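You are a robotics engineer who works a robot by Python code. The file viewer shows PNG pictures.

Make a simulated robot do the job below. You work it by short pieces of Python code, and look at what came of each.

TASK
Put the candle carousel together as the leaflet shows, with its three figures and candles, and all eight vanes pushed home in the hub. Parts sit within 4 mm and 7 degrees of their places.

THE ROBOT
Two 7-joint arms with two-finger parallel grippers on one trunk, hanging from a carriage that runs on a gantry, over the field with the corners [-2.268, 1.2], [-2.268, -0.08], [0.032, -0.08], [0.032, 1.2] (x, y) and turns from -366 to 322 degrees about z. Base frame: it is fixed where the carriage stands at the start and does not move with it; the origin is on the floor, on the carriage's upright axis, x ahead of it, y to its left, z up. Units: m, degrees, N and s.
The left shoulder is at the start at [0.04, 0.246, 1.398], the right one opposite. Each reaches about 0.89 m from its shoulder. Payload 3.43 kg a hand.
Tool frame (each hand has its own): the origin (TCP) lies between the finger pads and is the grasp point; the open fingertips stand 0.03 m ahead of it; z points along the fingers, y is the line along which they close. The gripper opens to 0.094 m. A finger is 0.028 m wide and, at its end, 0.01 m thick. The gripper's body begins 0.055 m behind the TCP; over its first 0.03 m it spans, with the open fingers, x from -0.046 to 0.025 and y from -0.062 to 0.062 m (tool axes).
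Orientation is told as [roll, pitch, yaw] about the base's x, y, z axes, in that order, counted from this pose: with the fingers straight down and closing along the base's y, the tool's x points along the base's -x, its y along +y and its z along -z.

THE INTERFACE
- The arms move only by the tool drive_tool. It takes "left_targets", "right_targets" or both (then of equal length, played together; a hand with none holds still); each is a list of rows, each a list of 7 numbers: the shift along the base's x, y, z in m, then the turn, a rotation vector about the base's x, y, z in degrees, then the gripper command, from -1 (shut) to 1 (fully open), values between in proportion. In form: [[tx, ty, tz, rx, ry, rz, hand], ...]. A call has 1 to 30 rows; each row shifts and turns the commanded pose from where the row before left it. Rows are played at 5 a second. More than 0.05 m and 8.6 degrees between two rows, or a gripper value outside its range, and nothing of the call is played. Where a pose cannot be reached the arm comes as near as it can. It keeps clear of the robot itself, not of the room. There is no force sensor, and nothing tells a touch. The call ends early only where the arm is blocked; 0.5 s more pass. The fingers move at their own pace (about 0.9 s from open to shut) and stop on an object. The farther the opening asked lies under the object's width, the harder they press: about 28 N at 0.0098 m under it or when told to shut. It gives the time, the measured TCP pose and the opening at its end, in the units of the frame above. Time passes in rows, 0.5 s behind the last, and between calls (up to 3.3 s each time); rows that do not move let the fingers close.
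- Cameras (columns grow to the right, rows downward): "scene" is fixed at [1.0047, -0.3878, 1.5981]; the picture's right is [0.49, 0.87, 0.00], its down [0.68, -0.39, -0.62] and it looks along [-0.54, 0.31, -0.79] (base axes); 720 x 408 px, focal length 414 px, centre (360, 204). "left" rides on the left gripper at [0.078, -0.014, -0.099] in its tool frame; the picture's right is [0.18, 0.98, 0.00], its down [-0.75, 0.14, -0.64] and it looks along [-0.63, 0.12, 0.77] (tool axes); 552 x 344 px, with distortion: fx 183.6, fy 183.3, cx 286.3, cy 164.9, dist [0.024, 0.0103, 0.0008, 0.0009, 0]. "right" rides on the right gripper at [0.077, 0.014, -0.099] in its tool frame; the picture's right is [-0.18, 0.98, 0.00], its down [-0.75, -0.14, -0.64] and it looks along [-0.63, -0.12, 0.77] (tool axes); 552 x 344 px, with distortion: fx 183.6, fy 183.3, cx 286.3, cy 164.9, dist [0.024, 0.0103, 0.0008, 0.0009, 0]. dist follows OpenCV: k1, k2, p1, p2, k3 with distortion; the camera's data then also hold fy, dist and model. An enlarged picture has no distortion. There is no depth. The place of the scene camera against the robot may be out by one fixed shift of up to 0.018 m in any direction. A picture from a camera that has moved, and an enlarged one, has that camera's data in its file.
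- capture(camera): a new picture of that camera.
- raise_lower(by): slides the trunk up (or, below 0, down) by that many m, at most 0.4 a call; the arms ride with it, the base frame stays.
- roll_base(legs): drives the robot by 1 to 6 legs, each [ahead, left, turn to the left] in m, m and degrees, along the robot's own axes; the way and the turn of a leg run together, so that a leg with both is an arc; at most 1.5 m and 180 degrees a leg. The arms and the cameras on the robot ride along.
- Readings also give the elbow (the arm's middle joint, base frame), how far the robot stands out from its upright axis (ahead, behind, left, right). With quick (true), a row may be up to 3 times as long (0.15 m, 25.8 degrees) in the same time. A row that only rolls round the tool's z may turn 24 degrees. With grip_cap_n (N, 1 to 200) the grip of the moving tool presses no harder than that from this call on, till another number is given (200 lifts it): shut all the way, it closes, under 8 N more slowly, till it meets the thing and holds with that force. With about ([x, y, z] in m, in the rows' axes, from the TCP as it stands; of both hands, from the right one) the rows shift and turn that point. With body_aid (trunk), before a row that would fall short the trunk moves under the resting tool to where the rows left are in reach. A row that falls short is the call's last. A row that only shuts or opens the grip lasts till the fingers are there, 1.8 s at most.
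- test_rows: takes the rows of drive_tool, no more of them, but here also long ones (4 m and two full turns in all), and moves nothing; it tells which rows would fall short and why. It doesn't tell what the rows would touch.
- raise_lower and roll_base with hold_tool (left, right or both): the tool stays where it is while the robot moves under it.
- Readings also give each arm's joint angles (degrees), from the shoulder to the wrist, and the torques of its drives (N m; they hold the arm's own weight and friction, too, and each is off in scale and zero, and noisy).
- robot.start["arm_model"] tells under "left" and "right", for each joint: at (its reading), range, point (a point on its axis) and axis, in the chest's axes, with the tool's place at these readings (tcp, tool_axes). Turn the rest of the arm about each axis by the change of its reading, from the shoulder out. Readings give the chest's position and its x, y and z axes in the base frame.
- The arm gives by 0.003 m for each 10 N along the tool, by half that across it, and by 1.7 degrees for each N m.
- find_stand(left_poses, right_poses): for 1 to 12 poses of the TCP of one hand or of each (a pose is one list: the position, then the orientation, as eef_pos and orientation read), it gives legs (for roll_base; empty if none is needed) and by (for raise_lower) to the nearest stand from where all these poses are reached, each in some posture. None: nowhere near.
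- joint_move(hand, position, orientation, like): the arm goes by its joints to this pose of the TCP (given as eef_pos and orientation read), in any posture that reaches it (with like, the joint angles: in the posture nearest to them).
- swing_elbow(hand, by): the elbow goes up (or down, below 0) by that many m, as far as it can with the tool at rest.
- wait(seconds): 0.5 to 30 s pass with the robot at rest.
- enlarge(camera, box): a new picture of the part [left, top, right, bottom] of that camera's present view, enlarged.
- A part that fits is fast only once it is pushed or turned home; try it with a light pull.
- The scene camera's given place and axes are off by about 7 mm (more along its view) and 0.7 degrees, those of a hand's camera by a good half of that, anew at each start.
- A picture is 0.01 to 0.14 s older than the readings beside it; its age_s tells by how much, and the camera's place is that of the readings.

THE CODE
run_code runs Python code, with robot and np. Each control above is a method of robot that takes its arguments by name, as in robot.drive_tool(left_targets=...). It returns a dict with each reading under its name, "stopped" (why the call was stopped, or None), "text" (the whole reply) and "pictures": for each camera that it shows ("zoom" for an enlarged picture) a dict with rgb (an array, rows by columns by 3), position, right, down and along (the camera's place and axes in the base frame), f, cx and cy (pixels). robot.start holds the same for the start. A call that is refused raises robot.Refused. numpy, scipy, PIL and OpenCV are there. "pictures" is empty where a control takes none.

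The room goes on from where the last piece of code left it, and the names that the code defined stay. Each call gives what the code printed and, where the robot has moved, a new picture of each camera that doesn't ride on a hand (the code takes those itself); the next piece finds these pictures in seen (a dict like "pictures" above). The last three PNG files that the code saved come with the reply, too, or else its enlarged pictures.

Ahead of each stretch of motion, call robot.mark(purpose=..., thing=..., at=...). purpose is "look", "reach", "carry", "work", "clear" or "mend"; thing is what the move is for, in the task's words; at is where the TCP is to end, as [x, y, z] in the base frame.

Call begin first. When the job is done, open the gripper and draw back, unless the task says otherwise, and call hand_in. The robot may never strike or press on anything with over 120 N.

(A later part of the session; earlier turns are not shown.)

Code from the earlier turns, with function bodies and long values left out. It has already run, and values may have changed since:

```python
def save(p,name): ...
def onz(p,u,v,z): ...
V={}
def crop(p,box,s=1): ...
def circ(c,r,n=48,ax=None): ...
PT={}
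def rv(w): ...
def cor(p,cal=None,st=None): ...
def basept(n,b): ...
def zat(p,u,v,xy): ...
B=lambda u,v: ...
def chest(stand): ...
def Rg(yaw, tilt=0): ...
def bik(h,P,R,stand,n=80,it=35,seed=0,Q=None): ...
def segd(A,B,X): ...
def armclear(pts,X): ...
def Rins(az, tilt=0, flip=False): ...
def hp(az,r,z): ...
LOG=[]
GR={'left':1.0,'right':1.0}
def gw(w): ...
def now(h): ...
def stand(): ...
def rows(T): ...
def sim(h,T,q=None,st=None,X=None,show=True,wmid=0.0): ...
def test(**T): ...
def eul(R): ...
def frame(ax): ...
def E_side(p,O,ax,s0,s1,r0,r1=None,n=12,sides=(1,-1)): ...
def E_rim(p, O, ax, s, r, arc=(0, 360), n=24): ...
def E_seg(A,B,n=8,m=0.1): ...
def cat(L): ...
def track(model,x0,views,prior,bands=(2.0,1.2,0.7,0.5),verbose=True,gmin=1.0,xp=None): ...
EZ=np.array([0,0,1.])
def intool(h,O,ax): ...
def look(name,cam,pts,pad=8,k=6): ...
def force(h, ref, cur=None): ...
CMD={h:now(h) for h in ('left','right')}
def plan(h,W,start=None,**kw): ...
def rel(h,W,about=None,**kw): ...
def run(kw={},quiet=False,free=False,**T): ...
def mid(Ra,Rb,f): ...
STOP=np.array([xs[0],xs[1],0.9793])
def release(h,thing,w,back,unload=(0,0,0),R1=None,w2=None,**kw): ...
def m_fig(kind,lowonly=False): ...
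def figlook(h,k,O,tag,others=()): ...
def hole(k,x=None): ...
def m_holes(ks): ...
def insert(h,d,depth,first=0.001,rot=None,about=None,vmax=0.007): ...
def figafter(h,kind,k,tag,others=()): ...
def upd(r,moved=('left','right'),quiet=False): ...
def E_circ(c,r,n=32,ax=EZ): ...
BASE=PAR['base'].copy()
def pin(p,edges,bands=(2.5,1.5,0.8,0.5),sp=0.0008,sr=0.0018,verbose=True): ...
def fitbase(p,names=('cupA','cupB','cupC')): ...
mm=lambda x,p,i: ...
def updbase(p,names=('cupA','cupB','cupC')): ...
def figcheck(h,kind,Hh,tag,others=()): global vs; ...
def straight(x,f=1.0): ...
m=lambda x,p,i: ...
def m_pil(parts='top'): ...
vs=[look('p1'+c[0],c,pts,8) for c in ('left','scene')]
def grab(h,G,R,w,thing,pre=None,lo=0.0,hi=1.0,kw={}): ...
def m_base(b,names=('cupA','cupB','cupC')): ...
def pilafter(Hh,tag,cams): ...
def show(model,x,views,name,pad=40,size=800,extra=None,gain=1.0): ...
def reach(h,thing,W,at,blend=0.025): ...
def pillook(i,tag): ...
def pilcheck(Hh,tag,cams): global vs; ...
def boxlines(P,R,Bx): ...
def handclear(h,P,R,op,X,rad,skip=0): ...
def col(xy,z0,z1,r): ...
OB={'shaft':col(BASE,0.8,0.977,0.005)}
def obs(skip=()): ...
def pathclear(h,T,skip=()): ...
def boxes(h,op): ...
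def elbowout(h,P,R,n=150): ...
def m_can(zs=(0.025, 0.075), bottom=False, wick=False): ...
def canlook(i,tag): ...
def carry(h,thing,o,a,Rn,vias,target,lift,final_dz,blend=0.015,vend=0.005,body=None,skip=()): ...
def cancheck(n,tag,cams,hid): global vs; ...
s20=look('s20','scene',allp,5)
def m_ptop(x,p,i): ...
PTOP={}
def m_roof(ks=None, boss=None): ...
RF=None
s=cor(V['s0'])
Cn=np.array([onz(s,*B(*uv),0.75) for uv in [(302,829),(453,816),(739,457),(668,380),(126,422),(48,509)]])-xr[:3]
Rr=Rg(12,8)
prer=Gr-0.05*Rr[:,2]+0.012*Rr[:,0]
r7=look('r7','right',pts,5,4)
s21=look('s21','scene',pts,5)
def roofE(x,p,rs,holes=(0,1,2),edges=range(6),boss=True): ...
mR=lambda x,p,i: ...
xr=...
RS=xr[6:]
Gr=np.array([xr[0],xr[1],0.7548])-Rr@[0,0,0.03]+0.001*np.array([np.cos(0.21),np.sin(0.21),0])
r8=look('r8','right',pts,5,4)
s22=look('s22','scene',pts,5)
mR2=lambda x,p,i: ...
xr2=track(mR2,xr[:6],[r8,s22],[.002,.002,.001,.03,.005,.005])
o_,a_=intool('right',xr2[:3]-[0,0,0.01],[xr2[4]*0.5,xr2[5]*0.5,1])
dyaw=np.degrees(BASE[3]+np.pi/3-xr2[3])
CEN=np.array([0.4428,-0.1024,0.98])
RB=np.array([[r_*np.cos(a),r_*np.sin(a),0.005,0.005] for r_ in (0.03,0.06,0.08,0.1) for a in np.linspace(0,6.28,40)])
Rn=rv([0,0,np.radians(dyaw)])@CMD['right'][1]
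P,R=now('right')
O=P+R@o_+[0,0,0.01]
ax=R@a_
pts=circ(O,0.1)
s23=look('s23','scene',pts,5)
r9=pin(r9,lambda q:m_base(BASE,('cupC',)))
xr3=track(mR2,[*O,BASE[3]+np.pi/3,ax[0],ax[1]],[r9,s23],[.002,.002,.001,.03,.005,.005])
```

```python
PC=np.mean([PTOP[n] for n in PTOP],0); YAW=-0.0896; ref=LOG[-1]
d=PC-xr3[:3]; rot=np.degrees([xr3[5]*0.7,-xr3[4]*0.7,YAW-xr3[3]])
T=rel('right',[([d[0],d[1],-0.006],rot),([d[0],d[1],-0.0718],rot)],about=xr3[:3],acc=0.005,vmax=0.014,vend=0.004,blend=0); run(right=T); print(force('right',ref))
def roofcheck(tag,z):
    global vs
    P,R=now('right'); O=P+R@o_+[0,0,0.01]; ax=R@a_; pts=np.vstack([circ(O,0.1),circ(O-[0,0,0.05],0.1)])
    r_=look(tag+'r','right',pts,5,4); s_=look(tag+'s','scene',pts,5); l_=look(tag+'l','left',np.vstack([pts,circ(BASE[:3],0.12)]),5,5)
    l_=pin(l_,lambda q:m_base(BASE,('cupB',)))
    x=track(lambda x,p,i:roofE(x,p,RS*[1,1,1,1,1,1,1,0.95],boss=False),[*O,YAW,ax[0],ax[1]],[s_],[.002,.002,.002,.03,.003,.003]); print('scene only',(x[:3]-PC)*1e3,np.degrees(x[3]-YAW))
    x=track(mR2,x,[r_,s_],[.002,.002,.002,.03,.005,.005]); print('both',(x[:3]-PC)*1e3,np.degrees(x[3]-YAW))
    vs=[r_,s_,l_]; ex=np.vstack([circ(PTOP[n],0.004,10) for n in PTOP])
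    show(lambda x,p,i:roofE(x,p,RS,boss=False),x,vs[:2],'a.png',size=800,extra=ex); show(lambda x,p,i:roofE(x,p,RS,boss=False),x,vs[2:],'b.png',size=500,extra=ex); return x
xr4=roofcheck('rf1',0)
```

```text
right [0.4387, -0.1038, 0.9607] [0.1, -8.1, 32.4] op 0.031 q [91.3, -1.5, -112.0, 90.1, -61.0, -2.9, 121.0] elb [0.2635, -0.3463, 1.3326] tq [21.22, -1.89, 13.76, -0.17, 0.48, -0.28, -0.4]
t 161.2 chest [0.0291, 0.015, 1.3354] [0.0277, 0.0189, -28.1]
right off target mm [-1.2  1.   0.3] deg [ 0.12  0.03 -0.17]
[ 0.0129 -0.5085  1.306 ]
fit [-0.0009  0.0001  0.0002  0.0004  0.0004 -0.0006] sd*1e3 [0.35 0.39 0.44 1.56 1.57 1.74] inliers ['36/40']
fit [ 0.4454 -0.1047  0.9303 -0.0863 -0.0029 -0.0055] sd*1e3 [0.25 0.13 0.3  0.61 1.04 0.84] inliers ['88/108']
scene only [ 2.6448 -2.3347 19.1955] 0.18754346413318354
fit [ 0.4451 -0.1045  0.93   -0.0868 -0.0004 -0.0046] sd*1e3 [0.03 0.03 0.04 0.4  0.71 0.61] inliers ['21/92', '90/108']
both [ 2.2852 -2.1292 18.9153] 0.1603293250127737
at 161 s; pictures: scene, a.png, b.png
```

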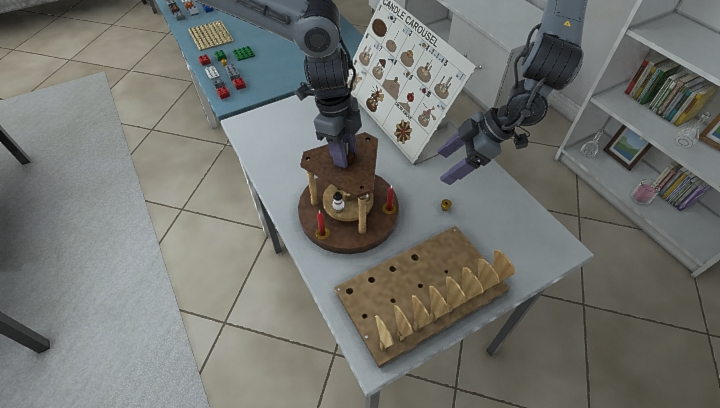

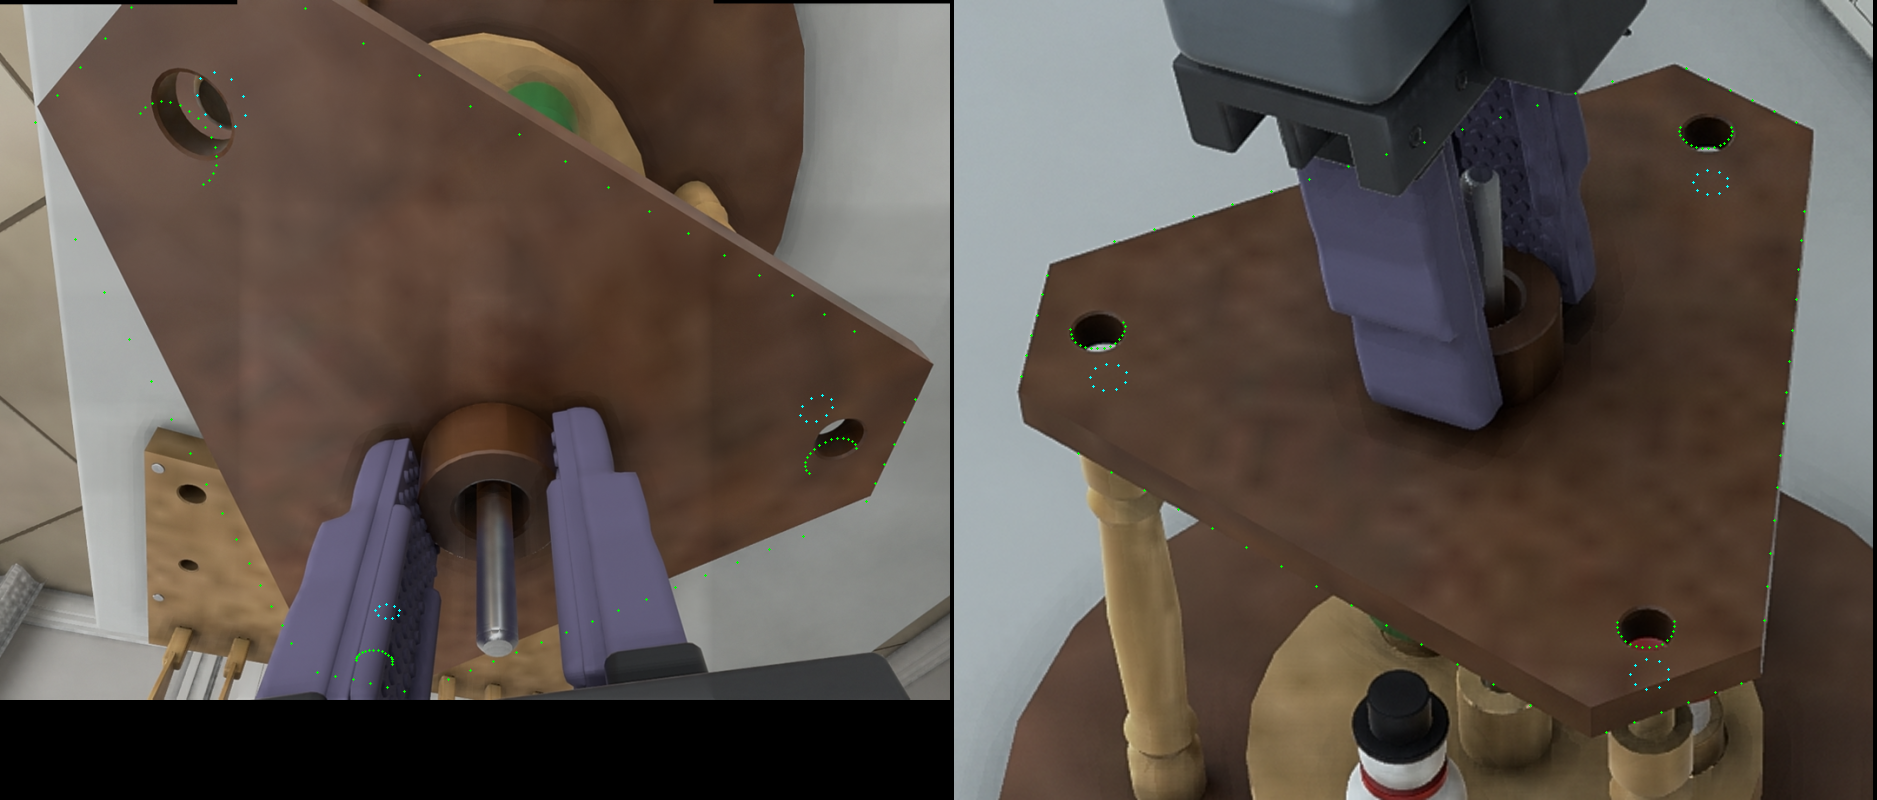

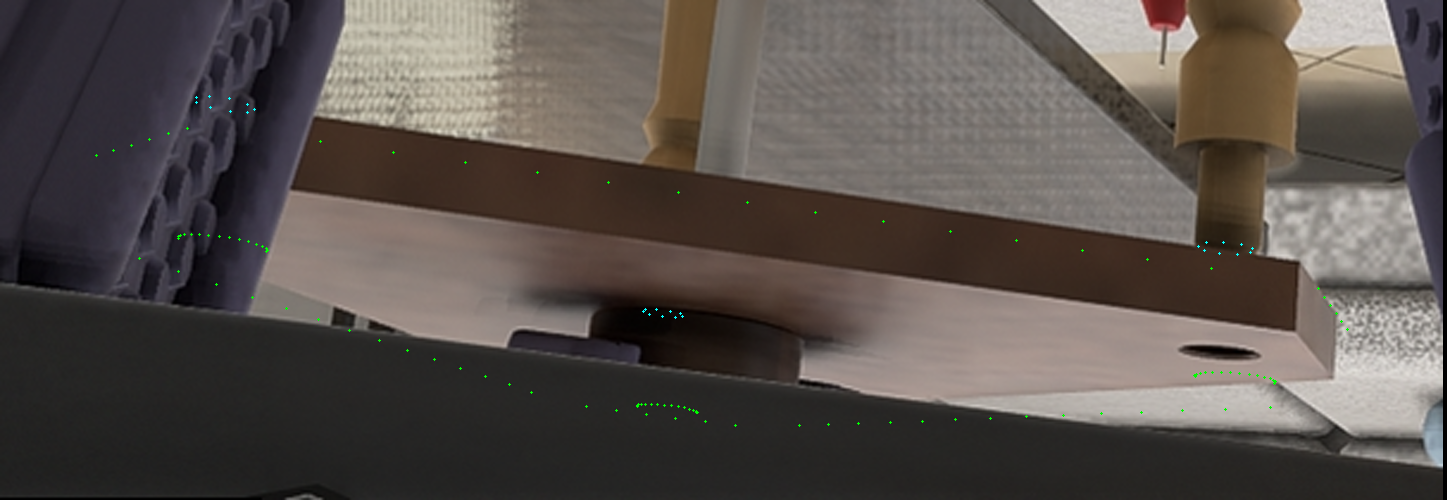

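```python
P,R=now('right'); O=P+R@o_+[0,0,0.01]; ax=R@a_; print(O); SHT=np.array([0.4429,-0.1024,0.9795])
def mJ(x,p,i):
    rs=RS*[x[6],1,x[6],1,1,1,1,0.95]
    if i==0:
        X,Tn=cat([roofE(x[:6],p,rs,holes=(1,2),edges=(1,2,3,4),boss=False),E_side(p,SHT,EZ,-0.035,-0.005,0.004,n=20),E_rim(p,SHT,EZ,0,0.003,(100,260),10)]); return X-x[7:10],Tn
    if i==1: return roofE(x[:6],p,rs,boss=False)
    return roofE(x[:6],p,rs,holes=(0,),edges=(0,1),boss=False)
xj=track(mJ,[*O,YAW,ax[0],ax[1],1.003,0,0,0],vs,[.002,.002,.002,.03,.005,.005,.005,.001,.001,.001],bands=(3,2,1.2,0.7,0.5)); print((xj[:3]-PC)*1e3,np.degrees(xj[3]-YAW))
ex=np.vstack([circ(PTOP[n],0.004,10) for n in PTOP])
show(mJ,xj,vs[:2],'a.png',size=800,extra=ex-xj[7:10]); show(lambda x,p,i:mJ(x,p,2),xj,vs[2:],'b.png',size=500,extra=ex)
```

```text
[ 0.4409 -0.1014  0.9266]
fit [ 0.4419 -0.103   0.926  -0.089  -0.004  -0.0076  1.0072  0.      0.0004  0.0003] sd*1e3 [0.03 0.02 0.03 0.28 0.49 0.51 0.38 0.06 0.02 0.05] inliers ['98/122', '99/108', '34/36']
[-0.9324 -0.6733 14.9448] 0.03396807099604693
at 161 s; pictures: a.png, b.png
```

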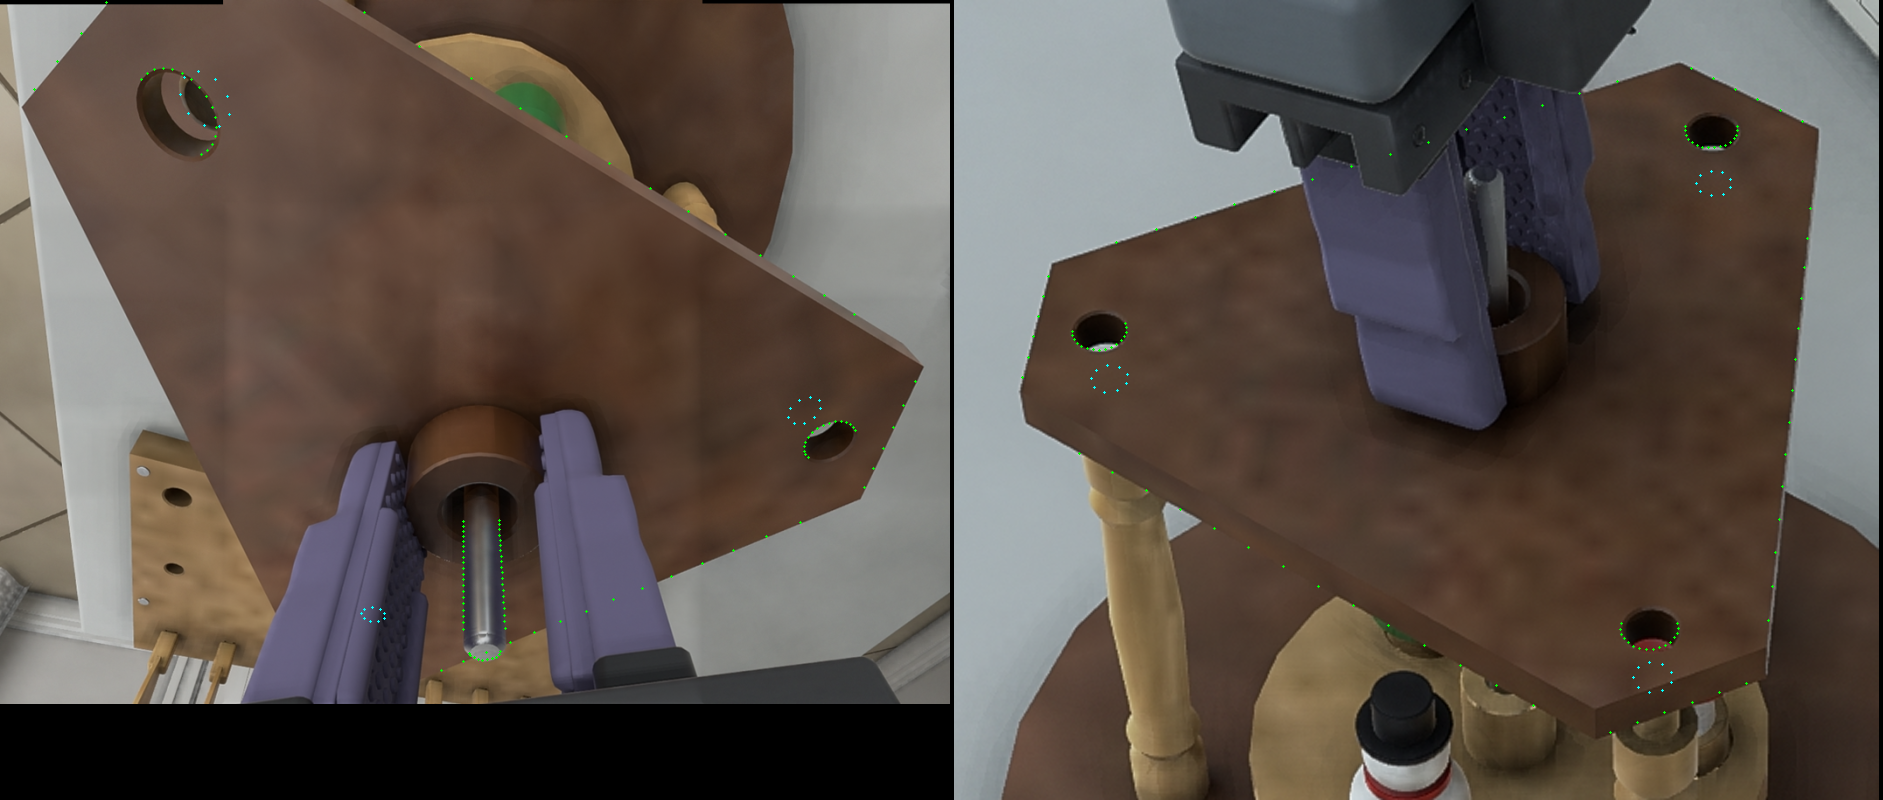

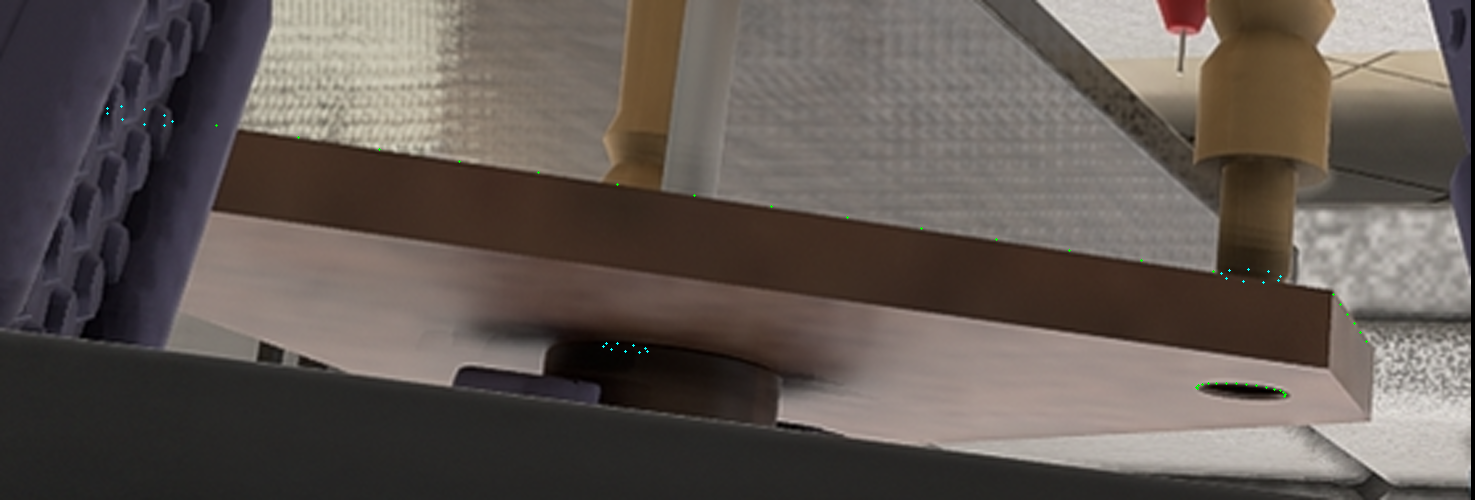

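```python
insert('right',[0.0009,0.0007,-0.0049],0.007,first=0.0015,rot=straight(xj[[0,1,2,4,5]],0.7),about=xj[:3])
```

```text
right [0.4396, -0.1044, 0.9483] [-0.1, -7.8, 32.4] op 0.031 q [90.0, -2.5, -112.8, 88.3, -60.6, -3.3, 120.2] elb [0.2667, -0.343, 1.3252] tq [20.97, -1.81, 13.66, 0.11, 0.4, -0.26, -0.36]
t 162.3 chest [0.0291, 0.015, 1.3354] [0.0277, 0.0189, -28.1]
right off target mm [-1.2 -0.5 -0.2] deg [ 0.1   0.02 -0.2 ]
force [0.5 0.1 0.1]
at 162 s; pictures: scene
```

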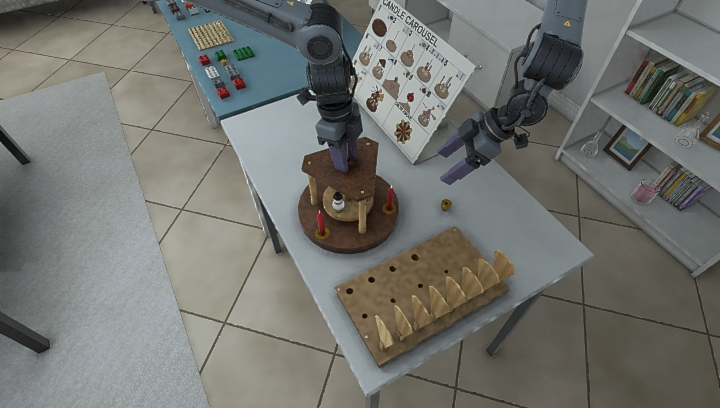

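```python
insert('right',[0.0002,0.0002,0],0.0098,first=0.001)
pts=np.vstack([circ((*PC[:2],0.906),0.1),circ((*PC[:2],0.86),0.1)]); s24=look('s24','scene',pts,5); l14=pin(look('l14','left',np.vstack([pts,circ(BASE[:3],0.12)]),5,5),lambda q:m_base(BASE,('cupB',)))
RS[[0,2]]*=1.007; RS[7]=0.01
m2=lambda x,p,i: mJ([*x,1.0],p,i+1)
x=track(m2,[*PC[:2],0.906,YAW,0,0],[s24,l14],[.002,.002,.002,.03,.005,.005]); show(m2,x,[s24,l14],'a.png',size=700,pad=70)
```

```text
right [0.4393, -0.1029, 0.9418] [0.0, -7.9, 32.3] op 0.031 q [89.1, -2.6, -113.3, 87.7, -60.0, -3.9, 119.7] elb [0.2654, -0.3403, 1.3188] tq [19.63, -1.69, 11.87, 0.21, 0.37, -0.37, -0.37]
t 163.3 chest [0.0293, 0.0149, 1.3355] [0.0277, 0.0189, -28.1]
right off target mm [-1.7  0.8  3.1] deg [ 0.24 -0.02 -0.28]
force [-0.7  0.1  5.2]
fit [-0.0008  0.0004  0.0004  0.0006  0.0004 -0.0006] sd*1e3 [0.35 0.39 0.44 1.56 1.57 1.74] inliers ['35/40']
fit [ 0.4441 -0.1016  0.9063 -0.0866  0.0015  0.0014] sd*1e3 [0.05 0.04 0.06 0.57 0.6  0.76] inliers ['93/108', '28/36']
at 163 s; pictures: scene, a.png
```

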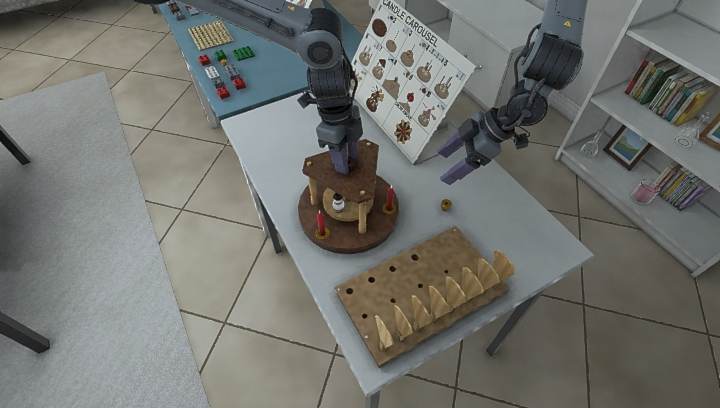

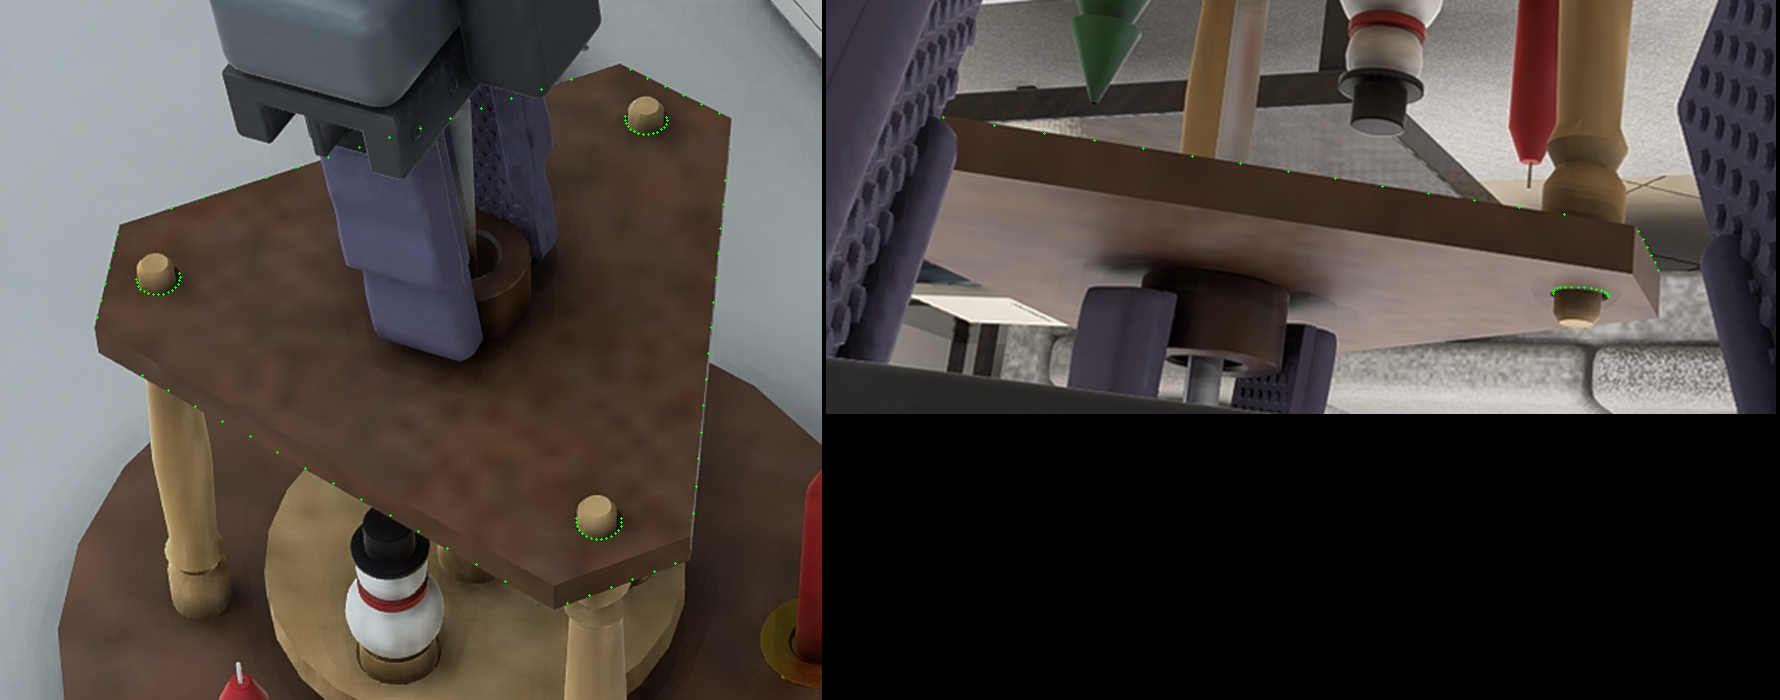

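```python
AX=np.array([0.443,-0.1023]); VY=[-0.217+0.042*i for i in range(8)]; PADV=np.array([0,0,0.016])
def vgrasp(i,t): R=Rg(0,t); return np.array([0.782,VY[i],0.8435])-R@PADV,R
def vins(al,t,gap=0.0,z=0.975): R=Rins(al,t); return hp(al,0.035+0.082+gap,z)-R@PADV,R
def segseg(A,B,C,D,n=15):
    t=np.linspace(0,1,n)[:,None]; return segd(A,B,C+t*(D-C))
def holdpost(st,z=1.0):
    Q,pts,mar=bik('right',np.array([*AX,z]),Rg(90,0),st,150); ok=(Q[:,2]<-40)&(abs(Q[:,5])<80)
    if not ok.any(): return None
    i=np.where(ok)[0][mar[ok][:,:6].min(1).argmax()]; return Q[i],pts[i],mar[i,:6].min()
HOLD=np.array([[*(AX+r_*np.array([np.cos(a),np.sin(a)])),z] for r_,z in [(0.135,0.99),(0.05,1.06),(0.1,1.1),(0.1,1.13),(0.06,1.2),(0.06,1.27)] for a in np.linspace(0,6.28,24)])
def fetch(st,i,t,hpts):
    P,R=vgrasp(i,t); Q,pts,mar=bik('left',P,R,st,120); ok=(Q[:,2]<-40)&(abs(Q[:,5])<80)
    if not ok.any(): return None
    Q,pts,mar=Q[ok],pts[ok],mar[ok]; cl=armclear(pts,HOLD)
    for a,b in ((3,4),(1,3)): cl=np.minimum(cl,armclear(pts,hpts[a]+np.linspace(0,1,10)[:,None]*(hpts[b]-hpts[a]))-0.06)
    j=np.minimum(cl*400,mar.min(1)).argmax(); return int(cl[j]*1e3),int(mar[j].min()),Q[j].round(0)
for st in [(0.032,0.015,-28,1.335),(0.032,0.03,-38,1.28),(0.032,0.06,-42,1.28),(0.032,0.09,-46,1.28),(0.032,0.05,-42,1.24),(0.032,0.02,-36,1.24)]:
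    hq=holdpost(st); print(st,'hold',hq[0].round(0),int(hq[2]))
    for i in (0,2,4,7): print('   v',i,[fetch(st,i,t,hq[1]) for t in (15,30)])
```

```text
(0.032, 0.015, -28, 1.335) hold [  96.   -6. -110.   85.  -70.    7.   64.] 13
   v 0 [None, None]
   v 2 [None, (2, 29, array([ 56.,   9., -54.,  32., -30., -50.,  93.]))]
   v 4 [(64, 23, array([ 58.,  14., -40.,  26., -49., -49.,  91.])), (51, 45, array([ 44.,  22., -44.,  54., -33., -56.,  90.]))]
   v 7 [(149, 32, array([  75.,   35., -109.,   52.,  -51.,   -4.,  138.])), (105, 42, array([ 38.,  40., -44.,  68., -41., -49., 100.]))]
(0.032, 0.03, -38, 1.28) hold [ 104.  -16. -109.   79.  -69.   18.   58.] 6
   v 0 [None, (-25, 30, array([ 60.,  12., -51.,  33., -38., -56., 103.]))]
   v 2 [(33, 23, array([ 61.,  19., -40.,  31., -61., -53., 108.])), (44, 35, array([ 50.,  26., -44.,  56., -49., -61., 111.]))]
   v 4 [(94, 22, array([  79.,   36., -103.,   55.,  -61.,   -9.,  148.])), (51, 27, array([ 45.,  39., -44.,  69., -57., -57., 120.]))]
   v 7 [(149, 26, array([  81.,   56., -107.,   72.,  -56.,  -10.,  145.])), (105, 32, array([ 62.,  62., -84.,  84., -51., -35., 139.]))]
(0.032, 0.06, -42, 1.28) hold [ 101.  -17. -106.   74.  -74.   15.   50.] 6
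   v 0 [None, (-21, 28, array([ 61.,  13., -50.,  30., -38., -56., 105.]))]
   v 2 [(39, 22, array([ 62.,  21., -42.,  30., -62., -51., 112.])), (50, 34, array([ 50.,  28., -43.,  56., -49., -62., 113.]))]
   v 4 [(99, 21, array([  79.,   39., -102.,   56.,  -62.,  -10.,  150.])), (51, 26, array([ 43.,  40., -42.,  70., -58., -58., 123.]))]
   v 7 [(149, 24, array([ 76.,  59., -99.,  73., -60., -13., 145.])), (105, 31, array([ 55.,  64., -75.,  85., -53., -38., 140.]))]
(0.032, 0.09, -46, 1.28) hold [  97.  -18. -102.   68.  -79.   12.   41.] 4
   v 0 [None, (-19, 28, array([ 59.,  14., -44.,  31., -33., -60.,  99.]))]
   v 2 [(45, 22, array([ 62.,  23., -41.,  29., -62., -51., 113.])), (50, 33, array([ 50.,  29., -43.,  55., -50., -62., 116.]))]
   v 4 [(103, 19, array([  79.,   41., -102.,   56.,  -62.,  -10.,  152.])), (51, 24, array([ 44.,  42., -43.,  69., -59., -57., 128.]))]
   v 7 [(149, 22, array([ 71.,  62., -92.,  74., -62., -16., 147.])), (105, 28, array([ 49.,  65., -67.,  86., -55., -40., 142.]))]
(0.032, 0.05, -42, 1.24) hold [ 106.  -17. -103.   75.  -76.   19.   51.] 5
   v 0 [None, (-3, 39, array([ 58.,  17., -41.,  43., -43., -66., 104.]))]
   v 2 [(40, 16, array([  81.,   26., -100.,   40.,  -67.,   -8.,  148.])), (49, 19, array([ 70.,  34., -79.,  59., -65., -40., 147.]))]
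   v 4 [(102, 18, array([  83.,   43., -102.,   62.,  -66.,  -10.,  152.])), (51, 19, array([ 72.,  48., -87.,  75., -63., -36., 152.]))]
   v 7 [(149, 21, array([  85.,   62., -106.,   78.,  -62.,  -11.,  148.])), (105, 26, array([ 66.,  68., -84.,  90., -57., -35., 146.]))]
(0.032, 0.02, -36, 1.24) hold [ 109.  -14. -107.   82.  -71.   21.   61.] 8
   v 0 [None, (-11, 35, array([ 57.,  12., -40.,  42., -37., -67.,  95.]))]
   v 2 [(35, 15, array([ 65.,  19., -41.,  33., -69., -53., 113.])), (46, 21, array([ 62.,  28., -61.,  56., -62., -52., 130.]))]
   v 4 [(91, 20, array([  86.,   36., -108.,   59.,  -63.,   -6.,  151.])), (51, 21, array([ 69.,  43., -80.,  72., -63., -39., 145.]))]
   v 7 [(149, 24, array([  91.,   54., -116.,   75.,  -58.,   -6.,  148.])), (105, 28, array([ 72.,  62., -90.,  87., -55., -33., 143.]))]
at 163 s; pictures: none, as the robot has not moved
```

```python
def holdpost(st,h='right',z=1.0,yaw=90):
    Q,pts,mar=bik(h,np.array([*AX,z]),Rg(yaw,0),st,150); ok=(Q[:,2]<-40)&(abs(Q[:,5])<80)
    if not ok.any(): return None
    i=np.where(ok)[0][mar[ok][:,:6].min(1).argmax()]; return Q[i],pts[i],mar[i,:6].min()
def fetch(st,PR,hpts,h='left'):
    P,R=PR; Q,pts,mar=bik(h,P,R,st,120); ok=(Q[:,2]<-30)&(abs(Q[:,5])<80)
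    if not ok.any(): return None
    Q,pts,mar=Q[ok],pts[ok],mar[ok]; cl=armclear(pts,HOLD)
    for a,b in ((3,4),(1,3)): cl=np.minimum(cl,armclear(pts,hpts[a]+np.linspace(0,1,10)[:,None]*(hpts[b]-hpts[a]))-0.06)
    j=np.minimum(cl*400,mar.min(1)).argmax(); return int(cl[j]*1e3),int(mar[j].min()),Q[j].round(0)
def vins(al,t,gap=0.0,z=0.975,flip=False): R=Rins(al,t,flip); return hp(al,0.035+0.082+gap,z)-R@PADV,R
for st in [(0.032,-0.08,10,1.335),(0.032,-0.08,16,1.335),(0.032,-0.08,22,1.335),(0.032,-0.08,16,1.29)]:
    hq=holdpost(st,'left',yaw=-90); print(st,'hold',hq[0].round(0),int(hq[2]))
    for i in (0,3): print('   v',i,[fetch(st,vgrasp(i,t),hq[1],'right') for t in (15,25)])
    for al in (-50,-70,-90): print('   ins',al,[fetch(st,vins(al,20,flip=f),hq[1],'right') for f in (False,True)])
st=stand(); hq=holdpost(st)
for al in (15,30,45,60): print('   L ins',al,[fetch(st,vins(al,20,flip=f),hq[1],'left') for f in (False,True)])
```

```text
(0.032, -0.08, 10, 1.335) hold [ 100.   -8. -114.   89.  -65.   10.   87.] 14
   v 0 [(35, 8, array([ 63.,   7., -33.,  10., -38., -45.,  58.])), (65, 36, array([ 56.,  19., -55.,  39., -43., -38.,  86.]))]
   v 3 [None, (-39, 5, array([ 64.,  -5., -51.,   7., -30., -37.,  72.]))]
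   ins -50 [None, None]
   ins -70 [None, (128, 48, array([ 15.,  55., -44.,  84., -31.,  66.,  86.]))]
   ins -90 [(122, 49, array([ 55.,  67., -94.,  95., -22.,  60., -87.])), (130, 43, array([ 15.,  67., -76., 101.,  36.,  47., 116.]))]
(0.032, -0.08, 16, 1.335) hold [  93.  -13. -106.   81.  -74.    6.   78.] 9
   v 0 [(60, 25, array([ 61.,  21., -56.,  27., -56., -32.,  91.])), (82, 37, array([ 52.,  30., -56.,  50., -47., -38.,  95.]))]
   v 3 [(-20, 4, array([ 64.,   1., -31.,   6., -30., -49.,  59.])), (-9, 28, array([ 68.,  11., -92.,  31., -47., -20., 121.]))]
   ins -50 [None, None]
   ins -70 [(123, 35, array([  73.,   55., -112.,   76.,  -48.,   79., -113.])), (128, 48, array([  1.,  59., -33.,  88., -25.,  67.,  89.]))]
   ins -90 [(122, 45, array([ 29.,  73., -65.,  98., -31.,  58., -93.])), (130, 41, array([  1.,  70., -67., 103.,  42.,  47., 116.]))]
(0.032, -0.08, 22, 1.335) hold [  87.  -19. -100.   72.  -80.    1.   70.] 3
   v 0 [(85, 35, array([  76.,   34., -111.,   48.,  -49.,   -0.,  132.])), (89, 36, array([ 40.,  36., -38.,  60., -48., -46.,  90.]))]
   v 3 [(0, 18, array([ 65.,  14., -64.,  21., -55., -30., 102.])), (13, 33, array([  73.,   22., -107.,   47.,  -46.,  -15.,  138.]))]
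   ins -50 [None, None]
   ins -70 [(123, 37, array([  70.,   65., -109.,   82.,  -44.,   77., -111.])), (128, 48, array([  6.,  70., -62.,  91.,  32.,  66., 123.]))]
   ins -90 [(122, 42, array([ -6.,  77., -31., 101., -32.,  58., -96.])), (130, 39, array([-26.,  70., -40., 105.,  40.,  49., 113.]))]
(0.032, -0.08, 16, 1.29) hold [  99.  -12. -104.   84.  -75.   11.   80.] 9
   v 0 [(72, 29, array([  80.,   25., -110.,   43.,  -55.,    1.,  129.])), (87, 33, array([ 71.,  35., -91.,  58., -51., -21., 123.]))]
   v 3 [(-20, 5, array([ 70.,   2., -53.,   7., -52., -37.,  87.])), (0, 32, array([ 61.,  16., -60.,  42., -52., -43., 104.]))]
   ins -50 [None, None]
   ins -70 [(123, 34, array([  77.,   60., -110.,   83.,  -49.,   77., -109.])), (128, 47, array([ 24.,  72., -74.,  96.,  27.,  63., 124.]))]
   ins -90 [(122, 40, array([ 11.,  74., -37., 104., -42.,  56., -94.])), (130, 33, array([ 23.,  78., -91., 110.,  50.,  42., 120.]))]
   L ins 15 [None, None]
   L ins 30 [(123, 36, array([ 65.,  45., -95.,  64., -48.,  73., 133.])), None]
   L ins 45 [(124, 29, array([ 36.,  58., -60.,  84., -43.,  54., 142.])), None]
   L ins 60 [(124, 20, array([  4.,  62., -32., 101., -30.,  39., 151.])), None]
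at 163 s; pictures: none, as the robot has not moved
```

```python
def ringp(r_,z,a0=0,a1=360): return np.array([[*(AX+r_*np.array([np.cos(a),np.sin(a)])),z] for a in np.radians(np.linspace(a0,a1,24))])
def parts(pts,hp_):
    f=lambda X: np.minimum(np.minimum(segd(pts[:,1],pts[:,3],X)-0.06,segd(pts[:,3],pts[:,4],X)-0.055),segd(pts[:,4],pts[:,5],X)-0.055)
    ln=lambda a,b: hp_[a]+np.linspace(0,1,10)[:,None]*(hp_[b]-hp_[a])
    return np.stack([f(ringp(0.135,0.99)),f(np.vstack([ringp(0.105,1.1),ringp(0.105,1.13)])),f(np.vstack([ringp(0.055,z) for z in (1.06,1.12,1.2,1.27)])),np.minimum(f(ln(3,4)),f(ln(1,3)))-0.055],1)
for st in [(0.032,0.03,-38,1.28),(0.032,0.06,-42,1.28),(0.032,0.05,-42,1.25),(0.032,0.08,-44,1.26),(0.032,0.06,-42,1.31)]:
    hq=holdpost(st); print(st,'hold',hq[0].round(0),int(hq[2]))
    for i in (0,1):
      for t in (20,28,36):
        P,R=vgrasp(i,t); Q,pts,mar=bik('left',P,R,st,200); ok=(Q[:,2]<-30)&(abs(Q[:,5])<80)&(mar.min(1)>8)
        if not ok.any(): print('  v',i,t,None); continue
        C=parts(pts[ok],hq[1]); j=C[:,[0,2,3]].min(1).argmax(); k=abs(Q[ok][:,2]+90).argmin(); print('  v',i,t,(C[j]*1e3).astype(int),Q[ok][j].round(0),'| q3=-90:',(C[k]*1e3).astype(int),Q[ok][k].round(0))
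```

```text
(0.032, 0.03, -38, 1.28) hold [ 104.  -16. -109.   79.  -69.   18.   58.] 6
  v 0 20 [ 56 -44   6  51] [ 62.   6. -30.  19. -29. -61.  79.] | q3=-90: [ 69 -39   2  24] [ 67.   4. -36.  10. -32. -55.  83.]
  v 0 28 [ 31 -29  23  95] [ 55.  10. -38.  36. -28. -64.  86.] | q3=-90: [ 79 -37 -16   6] [ 72.   3. -79.  11. -50. -30. 123.]
  v 0 36 [ 29 -22  30 102] [ 58.  15. -56.  41. -33. -59. 105.] | q3=-90: [ 58 -39   9  48] [ 71.  11. -90.  32. -49. -36. 139.]
  v 1 20 [ 54   3  54 106] [ 56.  14. -30.  36. -43. -64.  92.] | q3=-90: [ 95 -16   3  20] [ 74.   7. -89.  13. -60. -16. 131.]
  v 1 28 [ 68  10  59 104] [ 63.  20. -61.  40. -53. -49. 122.] | q3=-90: [68  0 50 75] [ 73.  18. -90.  38. -57. -28. 142.]
  v 1 36 [ 42   5  54 106] [ 67.  22. -82.  48. -51. -44. 138.] | q3=-90: [42  0 50 96] [ 71.  21. -91.  47. -52. -39. 144.]
(0.032, 0.06, -42, 1.28) hold [ 101.  -17. -106.   74.  -74.   15.   50.] 6
  v 0 20 [ 63 -38  10  42] [ 65.   6. -31.  13. -28. -58.  80.] | q3=-90: [ 67 -38   9  32] [ 67.   6. -32.  10. -29. -56.  81.]
  v 0 28 [ 32 -25  28  99] [ 56.  12. -36.  35. -26. -64.  86.] | q3=-90: [ 77 -39  -5  16] [ 71.   5. -70.  10. -47. -36. 118.]
  v 0 36 [ 34 -19  32 102] [ 59.  16. -56.  38. -34. -58. 108.] | q3=-90: [ 58 -39   9  46] [ 71.  11. -90.  28. -50. -35. 140.]
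  v 1 20 [ 63  11  60 108] [ 57.  16. -32.  33. -45. -63.  97.] | q3=-90: [ 95 -10  21  36] [ 72.  11. -74.  14. -58. -28. 124.]
  v 1 28 [ 68  15  65 111] [ 62.  21. -59.  39. -53. -50. 122.] | q3=-90: [68  2 53 77] [ 73.  19. -90.  36. -57. -28. 144.]
  v 1 36 [ 42  12  61 117] [ 64.  24. -74.  47. -50. -49. 134.] | q3=-90: [42  3 53 97] [ 71.  23. -90.  46. -53. -39. 146.]
(0.032, 0.05, -42, 1.25) hold [ 104.  -17. -104.   75.  -76.   18.   51.] 5
  v 0 20 [ 51 -21  29  84] [ 62.  12. -30.  27. -41. -65.  92.] | q3=-90: [ 74 -32  18  53] [ 69.  10. -42.  17. -48. -54. 102.]
  v 0 28 [ 45 -11  41 103] [ 61.  16. -45.  37. -46. -61. 107.] | q3=-90: [ 84 -31  13  38] [ 76.  11. -92.  25. -59. -24. 142.]
  v 0 36 [ 43  -9  43 108] [ 63.  20. -62.  44. -47. -57. 123.] | q3=-90: [ 58 -25  25  68] [ 74.  17. -90.  39. -56. -37. 146.]
  v 1 20 [ 68  18  68 111] [ 62.  19. -40.  35. -60. -58. 112.] | q3=-90: [95  3 51 66] [ 77.  18. -89.  30. -65. -19. 141.]
  v 1 28 [ 68  24  73 121] [ 64.  24. -61.  45. -61. -50. 130.] | q3=-90: [68 12 63 94] [ 76.  24. -90.  44. -62. -29. 148.]
  v 1 36 [ 42  23  74 143] [ 60.  27. -61.  55. -53. -58. 128.] | q3=-90: [ 42  12  61 111] [ 73.  26. -90.  53. -58. -40. 150.]
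(0.032, 0.08, -44, 1.26) hold [ 103.  -17. -106.   73.  -75.   18.   47.] 6
  v 0 20 [ 61 -34  16  56] [ 66.   8. -31.  15. -31. -61.  83.] | q3=-90: [ 66 -35  13  42] [ 69.   7. -33.  10. -32. -58.  85.]
  v 0 28 [ 37 -17  35 103] [ 59.  13. -38.  33. -33. -64.  94.] | q3=-90: [ 75 -40   2  28] [ 72.   7. -69.  11. -49. -38. 119.]
  v 0 36 [ 38 -14  37 106] [ 62.  16. -58.  38. -40. -58. 114.] | q3=-90: [ 58 -40   9  52] [ 73.  12. -90.  28. -53. -34. 142.]
  v 1 20 [ 65  17  67 113] [ 60.  17. -34.  32. -50. -62. 102.] | q3=-90: [ 95 -17  17  33] [ 76.  10. -82.  11. -61. -21. 129.]
  v 1 28 [ 68  22  71 122] [ 63.  22. -56.  40. -55. -53. 123.] | q3=-90: [68  4 55 84] [ 75.  20. -91.  36. -60. -27. 146.]
  v 1 36 [ 42  17  69 131] [ 64.  25. -68.  48. -52. -53. 132.] | q3=-90: [ 42   6  57 105] [ 72.  23. -89.  46. -56. -39. 148.]
(0.032, 0.06, -42, 1.31) hold [  94.  -17. -103.   71.  -77.    8.   46.] 6
  v 0 20 None
  v 0 28 [ 44 -39   9  66] [ 58.   9. -40.  24. -23. -57.  85.] | q3=-90: [ 61 -42   6  37] [ 63.   7. -50.  16. -31. -49.  96.]
  v 0 36 [ 20 -34  18  96] [ 54.  12. -49.  35. -18. -59.  90.] | q3=-90: [ 56 -45  -6  19] [ 68.   6. -88.  17. -43. -33. 132.]
  v 1 20 [68  0 50 92] [ 57.  14. -33.  28. -38. -59.  90.] | q3=-90: [85 -2 47 69] [ 62.  13. -44.  21. -44. -51. 100.]
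  v 1 28 [ 61   9  58 113] [ 56.  19. -48.  38. -40. -55. 106.] | q3=-90: [68 -4 39 60] [ 70.  16. -89.  29. -53. -27. 139.]
  v 1 36 [42 -4 45 81] [ 68.  20. -91.  40. -48. -37. 143.] | q3=-90: [42 -4 45 81] [ 68.  20. -91.  40. -48. -37. 143.]
at 163 s; pictures: none, as the robot has not moved
```

```python
ST2=(0.032,0.06,-41,1.275)
hq=holdpost(ST2); print(hq[0].round(0),hq[2]); print(holdpost(ST2,z=1.04)[0].round(0),holdpost(ST2,z=1.04)[2])
for al in (10,20,30,40,50): print('   L ins',al,[fetch(ST2,vins(al,t),hq[1],'left') for t in (22,28)])
for i in (0,1,3,7): print(i,[fetch(ST2,vgrasp(i,t),hq[1],'left') for t in (22,28)])
Q,pts,mar=bik('right',np.array([0.2234,0.005,0.79]),Rg(10,0),ST2,200); print('hub pick at the new stand',len(Q),mar.min(1).max() if len(Q) else None)
print('hub pick here',elbowout('right',(0.2234,0.005,0.79),Rg(10,0)))
pl=lambda P,R:[float(a) for a in P]+eul(R)
print(robot.find_stand(left_poses=[pl(*vgrasp(0,28)),pl(*vgrasp(7,28)),pl(*vins(30,28))],right_poses=[pl([*AX,1.0],Rg(90,0)),pl([*AX,1.04],Rg(0,0))])['text'])
```

```text
[ 101.  -15. -105.   76.  -75.   15.   50.] 7.70355547207261
[ 111.  -16. -109.   79.  -70.   24.   54.] 7.3894192142024835
   L ins 10 [None, (119, 33, array([  77.,   53., -104.,   71.,  -44.,   75.,  139.]))]
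   L ins 20 [(121, 31, array([ 66.,  58., -87.,  75., -53.,  71., 135.])), (119, 32, array([ 56.,  62., -73.,  81., -52.,  61., 139.]))]
   L ins 30 [(122, 28, array([ 40.,  66., -57.,  87., -48.,  59., 144.])), (118, 28, array([ 24.,  64., -35.,  92., -54.,  48., 143.]))]
   L ins 40 [(122, 18, array([ 11.,  70., -30.,  99., -37.,  49., 153.])), (120, 5, array([ 28.,  80., -59., 106., -12.,  45., 167.]))]
   L ins 50 [(121, 3, array([ -1.,  82., -35., 110.,  -5.,  42., 169.])), (118, 0, array([ -1.,  86., -39., 115.,   3.,  34., 171.]))]
0 [(-36, 18, array([ 62.,   7., -31.,  20., -27., -61.,  80.])), (-25, 25, array([ 61.,  10., -44.,  28., -35., -58.,  97.]))]
1 [(11, 30, array([ 60.,  16., -39.,  33., -48., -59., 103.])), (15, 37, array([ 57.,  19., -46.,  42., -46., -59., 108.]))]
3 [(74, 21, array([ 50.,  28., -35.,  53., -62., -60., 115.])), (53, 30, array([ 45.,  30., -34.,  61., -54., -65., 110.]))]
7 [(128, 26, array([ 71.,  61., -92.,  79., -58., -24., 145.])), (111, 28, array([ 63.,  62., -83.,  83., -55., -34., 143.]))]
hub pick at the new stand 98 12.896621447636434
hub pick here (array([  61.,  -13., -122.,   92.,  -66.,  -29.,  159.]), 10)
legs: [[0.0463, -0.0791, 0.0]]
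by: -0.2
at 163 s; pictures: scene
```

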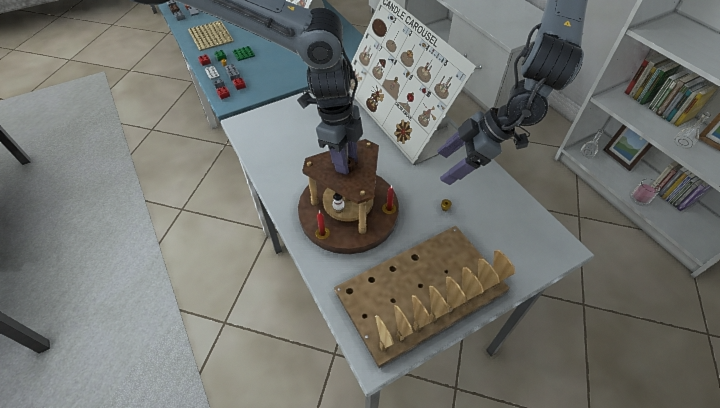

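```python
def equiv(P,R,st):
    c0,R0_=chest(stand()); c1,R1=chest(st); Q=R0_@R1.T; return c0+Q@(np.array(P)-c1),Q@R
def testposes(h,L):
    T=[(*CMD[h],GR[h])]+[(P,R,GR[h]) for P,R in L]; print(h,robot.test_rows(**{h+'_targets':rows(T)})['text'])
testposes('right',[equiv([*AX,1.04],Rg(60,0),ST2),equiv([*AX,1.04],Rg(-17,0),ST2),equiv([*AX,1.0],Rg(-17,0),ST2),equiv([*AX,1.0],Rg(100,0),ST2),equiv([*AX,1.0],Rg(200,0),ST2),equiv([*AX,1.0],Rg(298,0),ST2)])
P,R=vgrasp(0,28); P7,R7=vgrasp(7,28)
testposes('left',[equiv(P7+[-0.05,0,0.08],R7,ST2),equiv(P+[-0.03,0,0.06],R,ST2),equiv(P,R,ST2),equiv(P+[-0.06,0,0.06],R,ST2),equiv(*vins(22,28,0.03),ST2),equiv(*vins(22,28),ST2)])
testposes('right',[(CMD['right'][0]+[-0.05,-0.02,0.03],CMD['right'][1]),((0.215,-0.02,0.87),Rg(60,0)),((0.2234,0.005,0.79),Rg(60,0))])
```

```text
right every row is in reach
left every row is in reach
Traceback (most recent call last):
  File "code93", line 9, in <module>
    testposes('right',[(CMD['right'][0]+[-0.05,-0.02,0.03],CMD['right'][1]),((0.215,-0.02,0.87),Rg(60,0)),((0.2234,0.005,0.79),Rg(60,0))])
    ~~~~~~~~~^^^^^^^^^^^^^^^^^^^^^^^^^^^^^^^^^^^^^^^^^^^^^^^^^^^^^^^^^^^^^^^^^^^^^^^^^^^^^^^^^^^^^^^^^^^^^^^^^^^^^^^^^^^^^^^^^^^^^^^^^^^^^
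  File "code93", line 5, in testposes
    T=[(*CMD[h],GR[h])]+[(P,R,GR[h]) for P,R in L]; print(h,robot.test_rows(**{h+'_targets':rows(T)})['text'])
                                                                                            ~~~~^^^
  File "code21", line 45, in rows
    def rows(T): return [[*map(float,T[i+1][0]-T[i][0]),*map(float,np.degrees(Rot.from_matrix(T[i+1][1]@T[i][1].T).as_rotvec())),T[i+1][2]] for i in range(len(T)-1)]
                                     ~~~~~~~~~^~~~~~~~
TypeError: unsupported operand type(s) for -: 'tuple' and 'tuple'
at 163 s; pictures: scene
```

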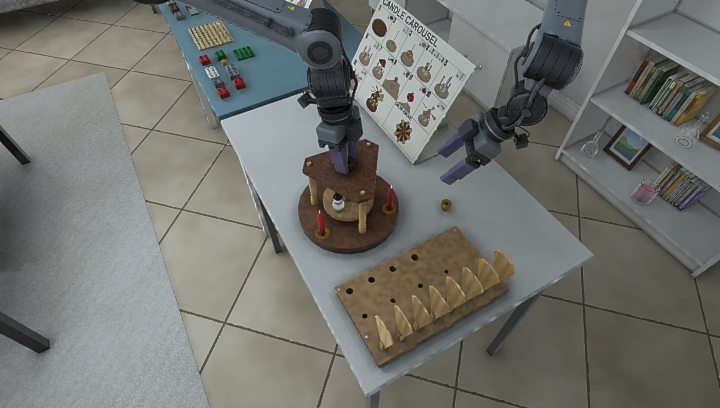

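```python
OB['roof']=np.array([[*(PC[:2]+r_*np.array([np.cos(YAW+a),np.sin(YAW+a)])),0.901,0.006] for k in range(3) for r_,da in [(0.1,0.19),(0.1,-0.19),(0.098,0),(0.08,0.35),(0.08,-0.35),(0.08,0),(0.066,0.6),(0.066,-0.6),(0.066,0),(0.066,0.3),(0.066,-0.3),(0.06,1.047),(0.045,0),(0.045,0.5),(0.045,1.047),(0.045,-0.5)] for a in [k*2.0944+da]])
P,R=CMD['right']; HUB=np.array([0.2234,0.005]); Rhb=Rg(62.65,0); preh=np.array([HUB[0]-0.008,HUB[1]-0.012,0.85])
T=[(P,R,-1.0),(P+[0,0,0.002],R,-1.0),(P+[0,0,0.002],R,gw(0.048))]
T+=plan('right',[(P+0.04*R[:,0]+[0,0,0.035],R,gw(0.05)),((0.29,-0.07,0.975),mid(R,Rhb,0.6),gw(0.05)),(preh+[0,-0.005,0.05],Rhb,gw(0.05)),(preh,Rhb,gw(0.05))],start=T[-1][:2],g0=T[-1][2],blend=0.025,vend=0.009)[1:]
sim('right',T); test(right=T); print(pathclear('right',T[4:]))
```

```text
right rows 14 maxerr 0.0001 q [  78.  -18. -126.  106.  -61.  -20.  122.] elbow [ 0.277 -0.251  1.252] min margin [77.  5. 21. 27. 17. 95. 44.] clear 0.207
test: every row is in reach
hand clearance 0.020 box 2 at [ 0.443 -0.103  0.937]
0.020448372594899806
at 163 s; pictures: scene
```

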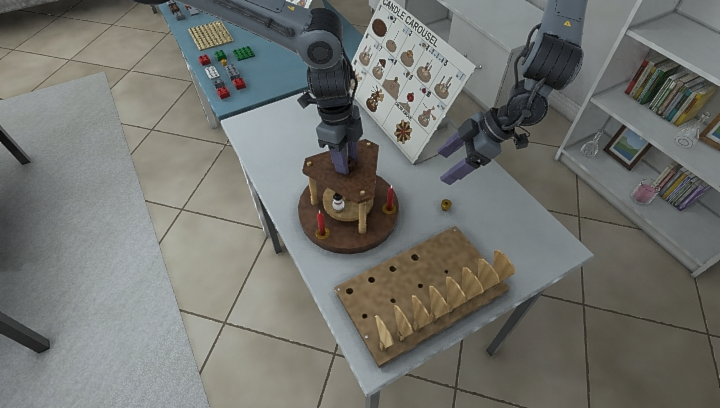

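```python
robot.mark(purpose='clear',thing='roof plate',at=[float(a) for a in preh]); run(right=T,free=True)
BU=PT['bush'].copy(); Rb=Rg(-95,10); Gb=np.array([BU[0],BU[1],0.7535])-Rb@[0,0,0.03]; preb=Gb-0.04*Rb[:,2]+0.008*Rb[:,0]
reach('left','bush',[(preb-0.03*Rb[:,2],Rb,gw(0.048)),(preb,Rb,gw(0.046))],Gb)
pts=np.vstack([circ(BU,0.025),BU-[0,0,0.03]]); vs=[look('b1'+c[0],c,pts,8) for c in ('left','scene')]
def m_bush(x,p,i,top=True):
    O=x[:3]; ax=np.array([x[3],x[4],1.]); b=BS if len(x)<6 else x[5:]
    L=[E_rim(p,O,ax,-b[1],b[0],(-80,80),16),E_side(p,O,ax,-b[1]+0.001,-0.001,b[0],n=5),E_rim(p,O,ax,-b[3],b[2]-0.0005,(-50,50),10)]
    if top: L+=[E_rim(p,O,ax,0,b[0]-0.0002,(100,260),14),E_rim(p,O,ax,0,0.0053,(-90,90),10)]
    return cat(L)
BS=np.array([0.013,0.011,0.008,0.026])
xb=track(m_bush,[*BU,0,0,*BS],vs,[.002,.002,.001,1e-5,1e-5,.0005,.002,.0005,.002]); show(m_bush,xb,vs,'a.png',size=700,pad=40); BS=xb[5:]
s25=look('s25','scene',np.vstack([circ((*PC[:2],0.906),0.1),STOP]),5); save(crop(s25,[0,0,720,s25['rgb'].shape[0]],2),'b.png')
```

```text
right [0.2145, -0.008, 0.8502] [-0.3, -0.1, 62.6] op 0.05 q [73.1, -14.6, -122.7, 105.3, -66.7, -23.4, 119.1] elb [0.2651, -0.2642, 1.2306] tq [12.87, -3.92, 10.95, 2.57, 0.17, -0.19, -0.38]
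t 167.0 chest [0.0283, 0.0151, 1.3388] [0.0277, 0.0189, -28.1]
right off target mm [-0.9 -1.   0.2] deg [-0.05 -0.31 -0.05]
left rows 9 maxerr 0.0001 q [ 57.  62. -94.  94. -50. -10.  48.] elbow [0.45  0.392 1.237] min margin [104.  79.  53.  46.  28.  94. 123.] clear 0.134
left [0.5606, 0.1358, 0.8225] [-0.1, -9.9, -95.2] op 0.0466 q [56.0, 62.6, -91.7, 93.9, -50.7, -10.3, 47.9] elb [0.4476, 0.3961, 1.2361] tq [12.4, 7.92, 9.26, 2.13, 0.4, -0.1, 0.06]
t 169.1 chest [0.0283, 0.0151, 1.3388] [0.0277, 0.0189, -28.1]
left off target mm [0.3 1.7 1.5] deg [ 0.11  0.09 -0.22]
fit [ 0.5569  0.1136  0.7661  0.     -0.      0.0126  0.0112  0.0078  0.026 ] sd*1e3 [0.02 0.04 0.07 0.01 0.01 0.02 0.09 0.16 0.3 ] inliers ['56/60', '24/60']
at 169 s; pictures: scene, a.png, b.png
```

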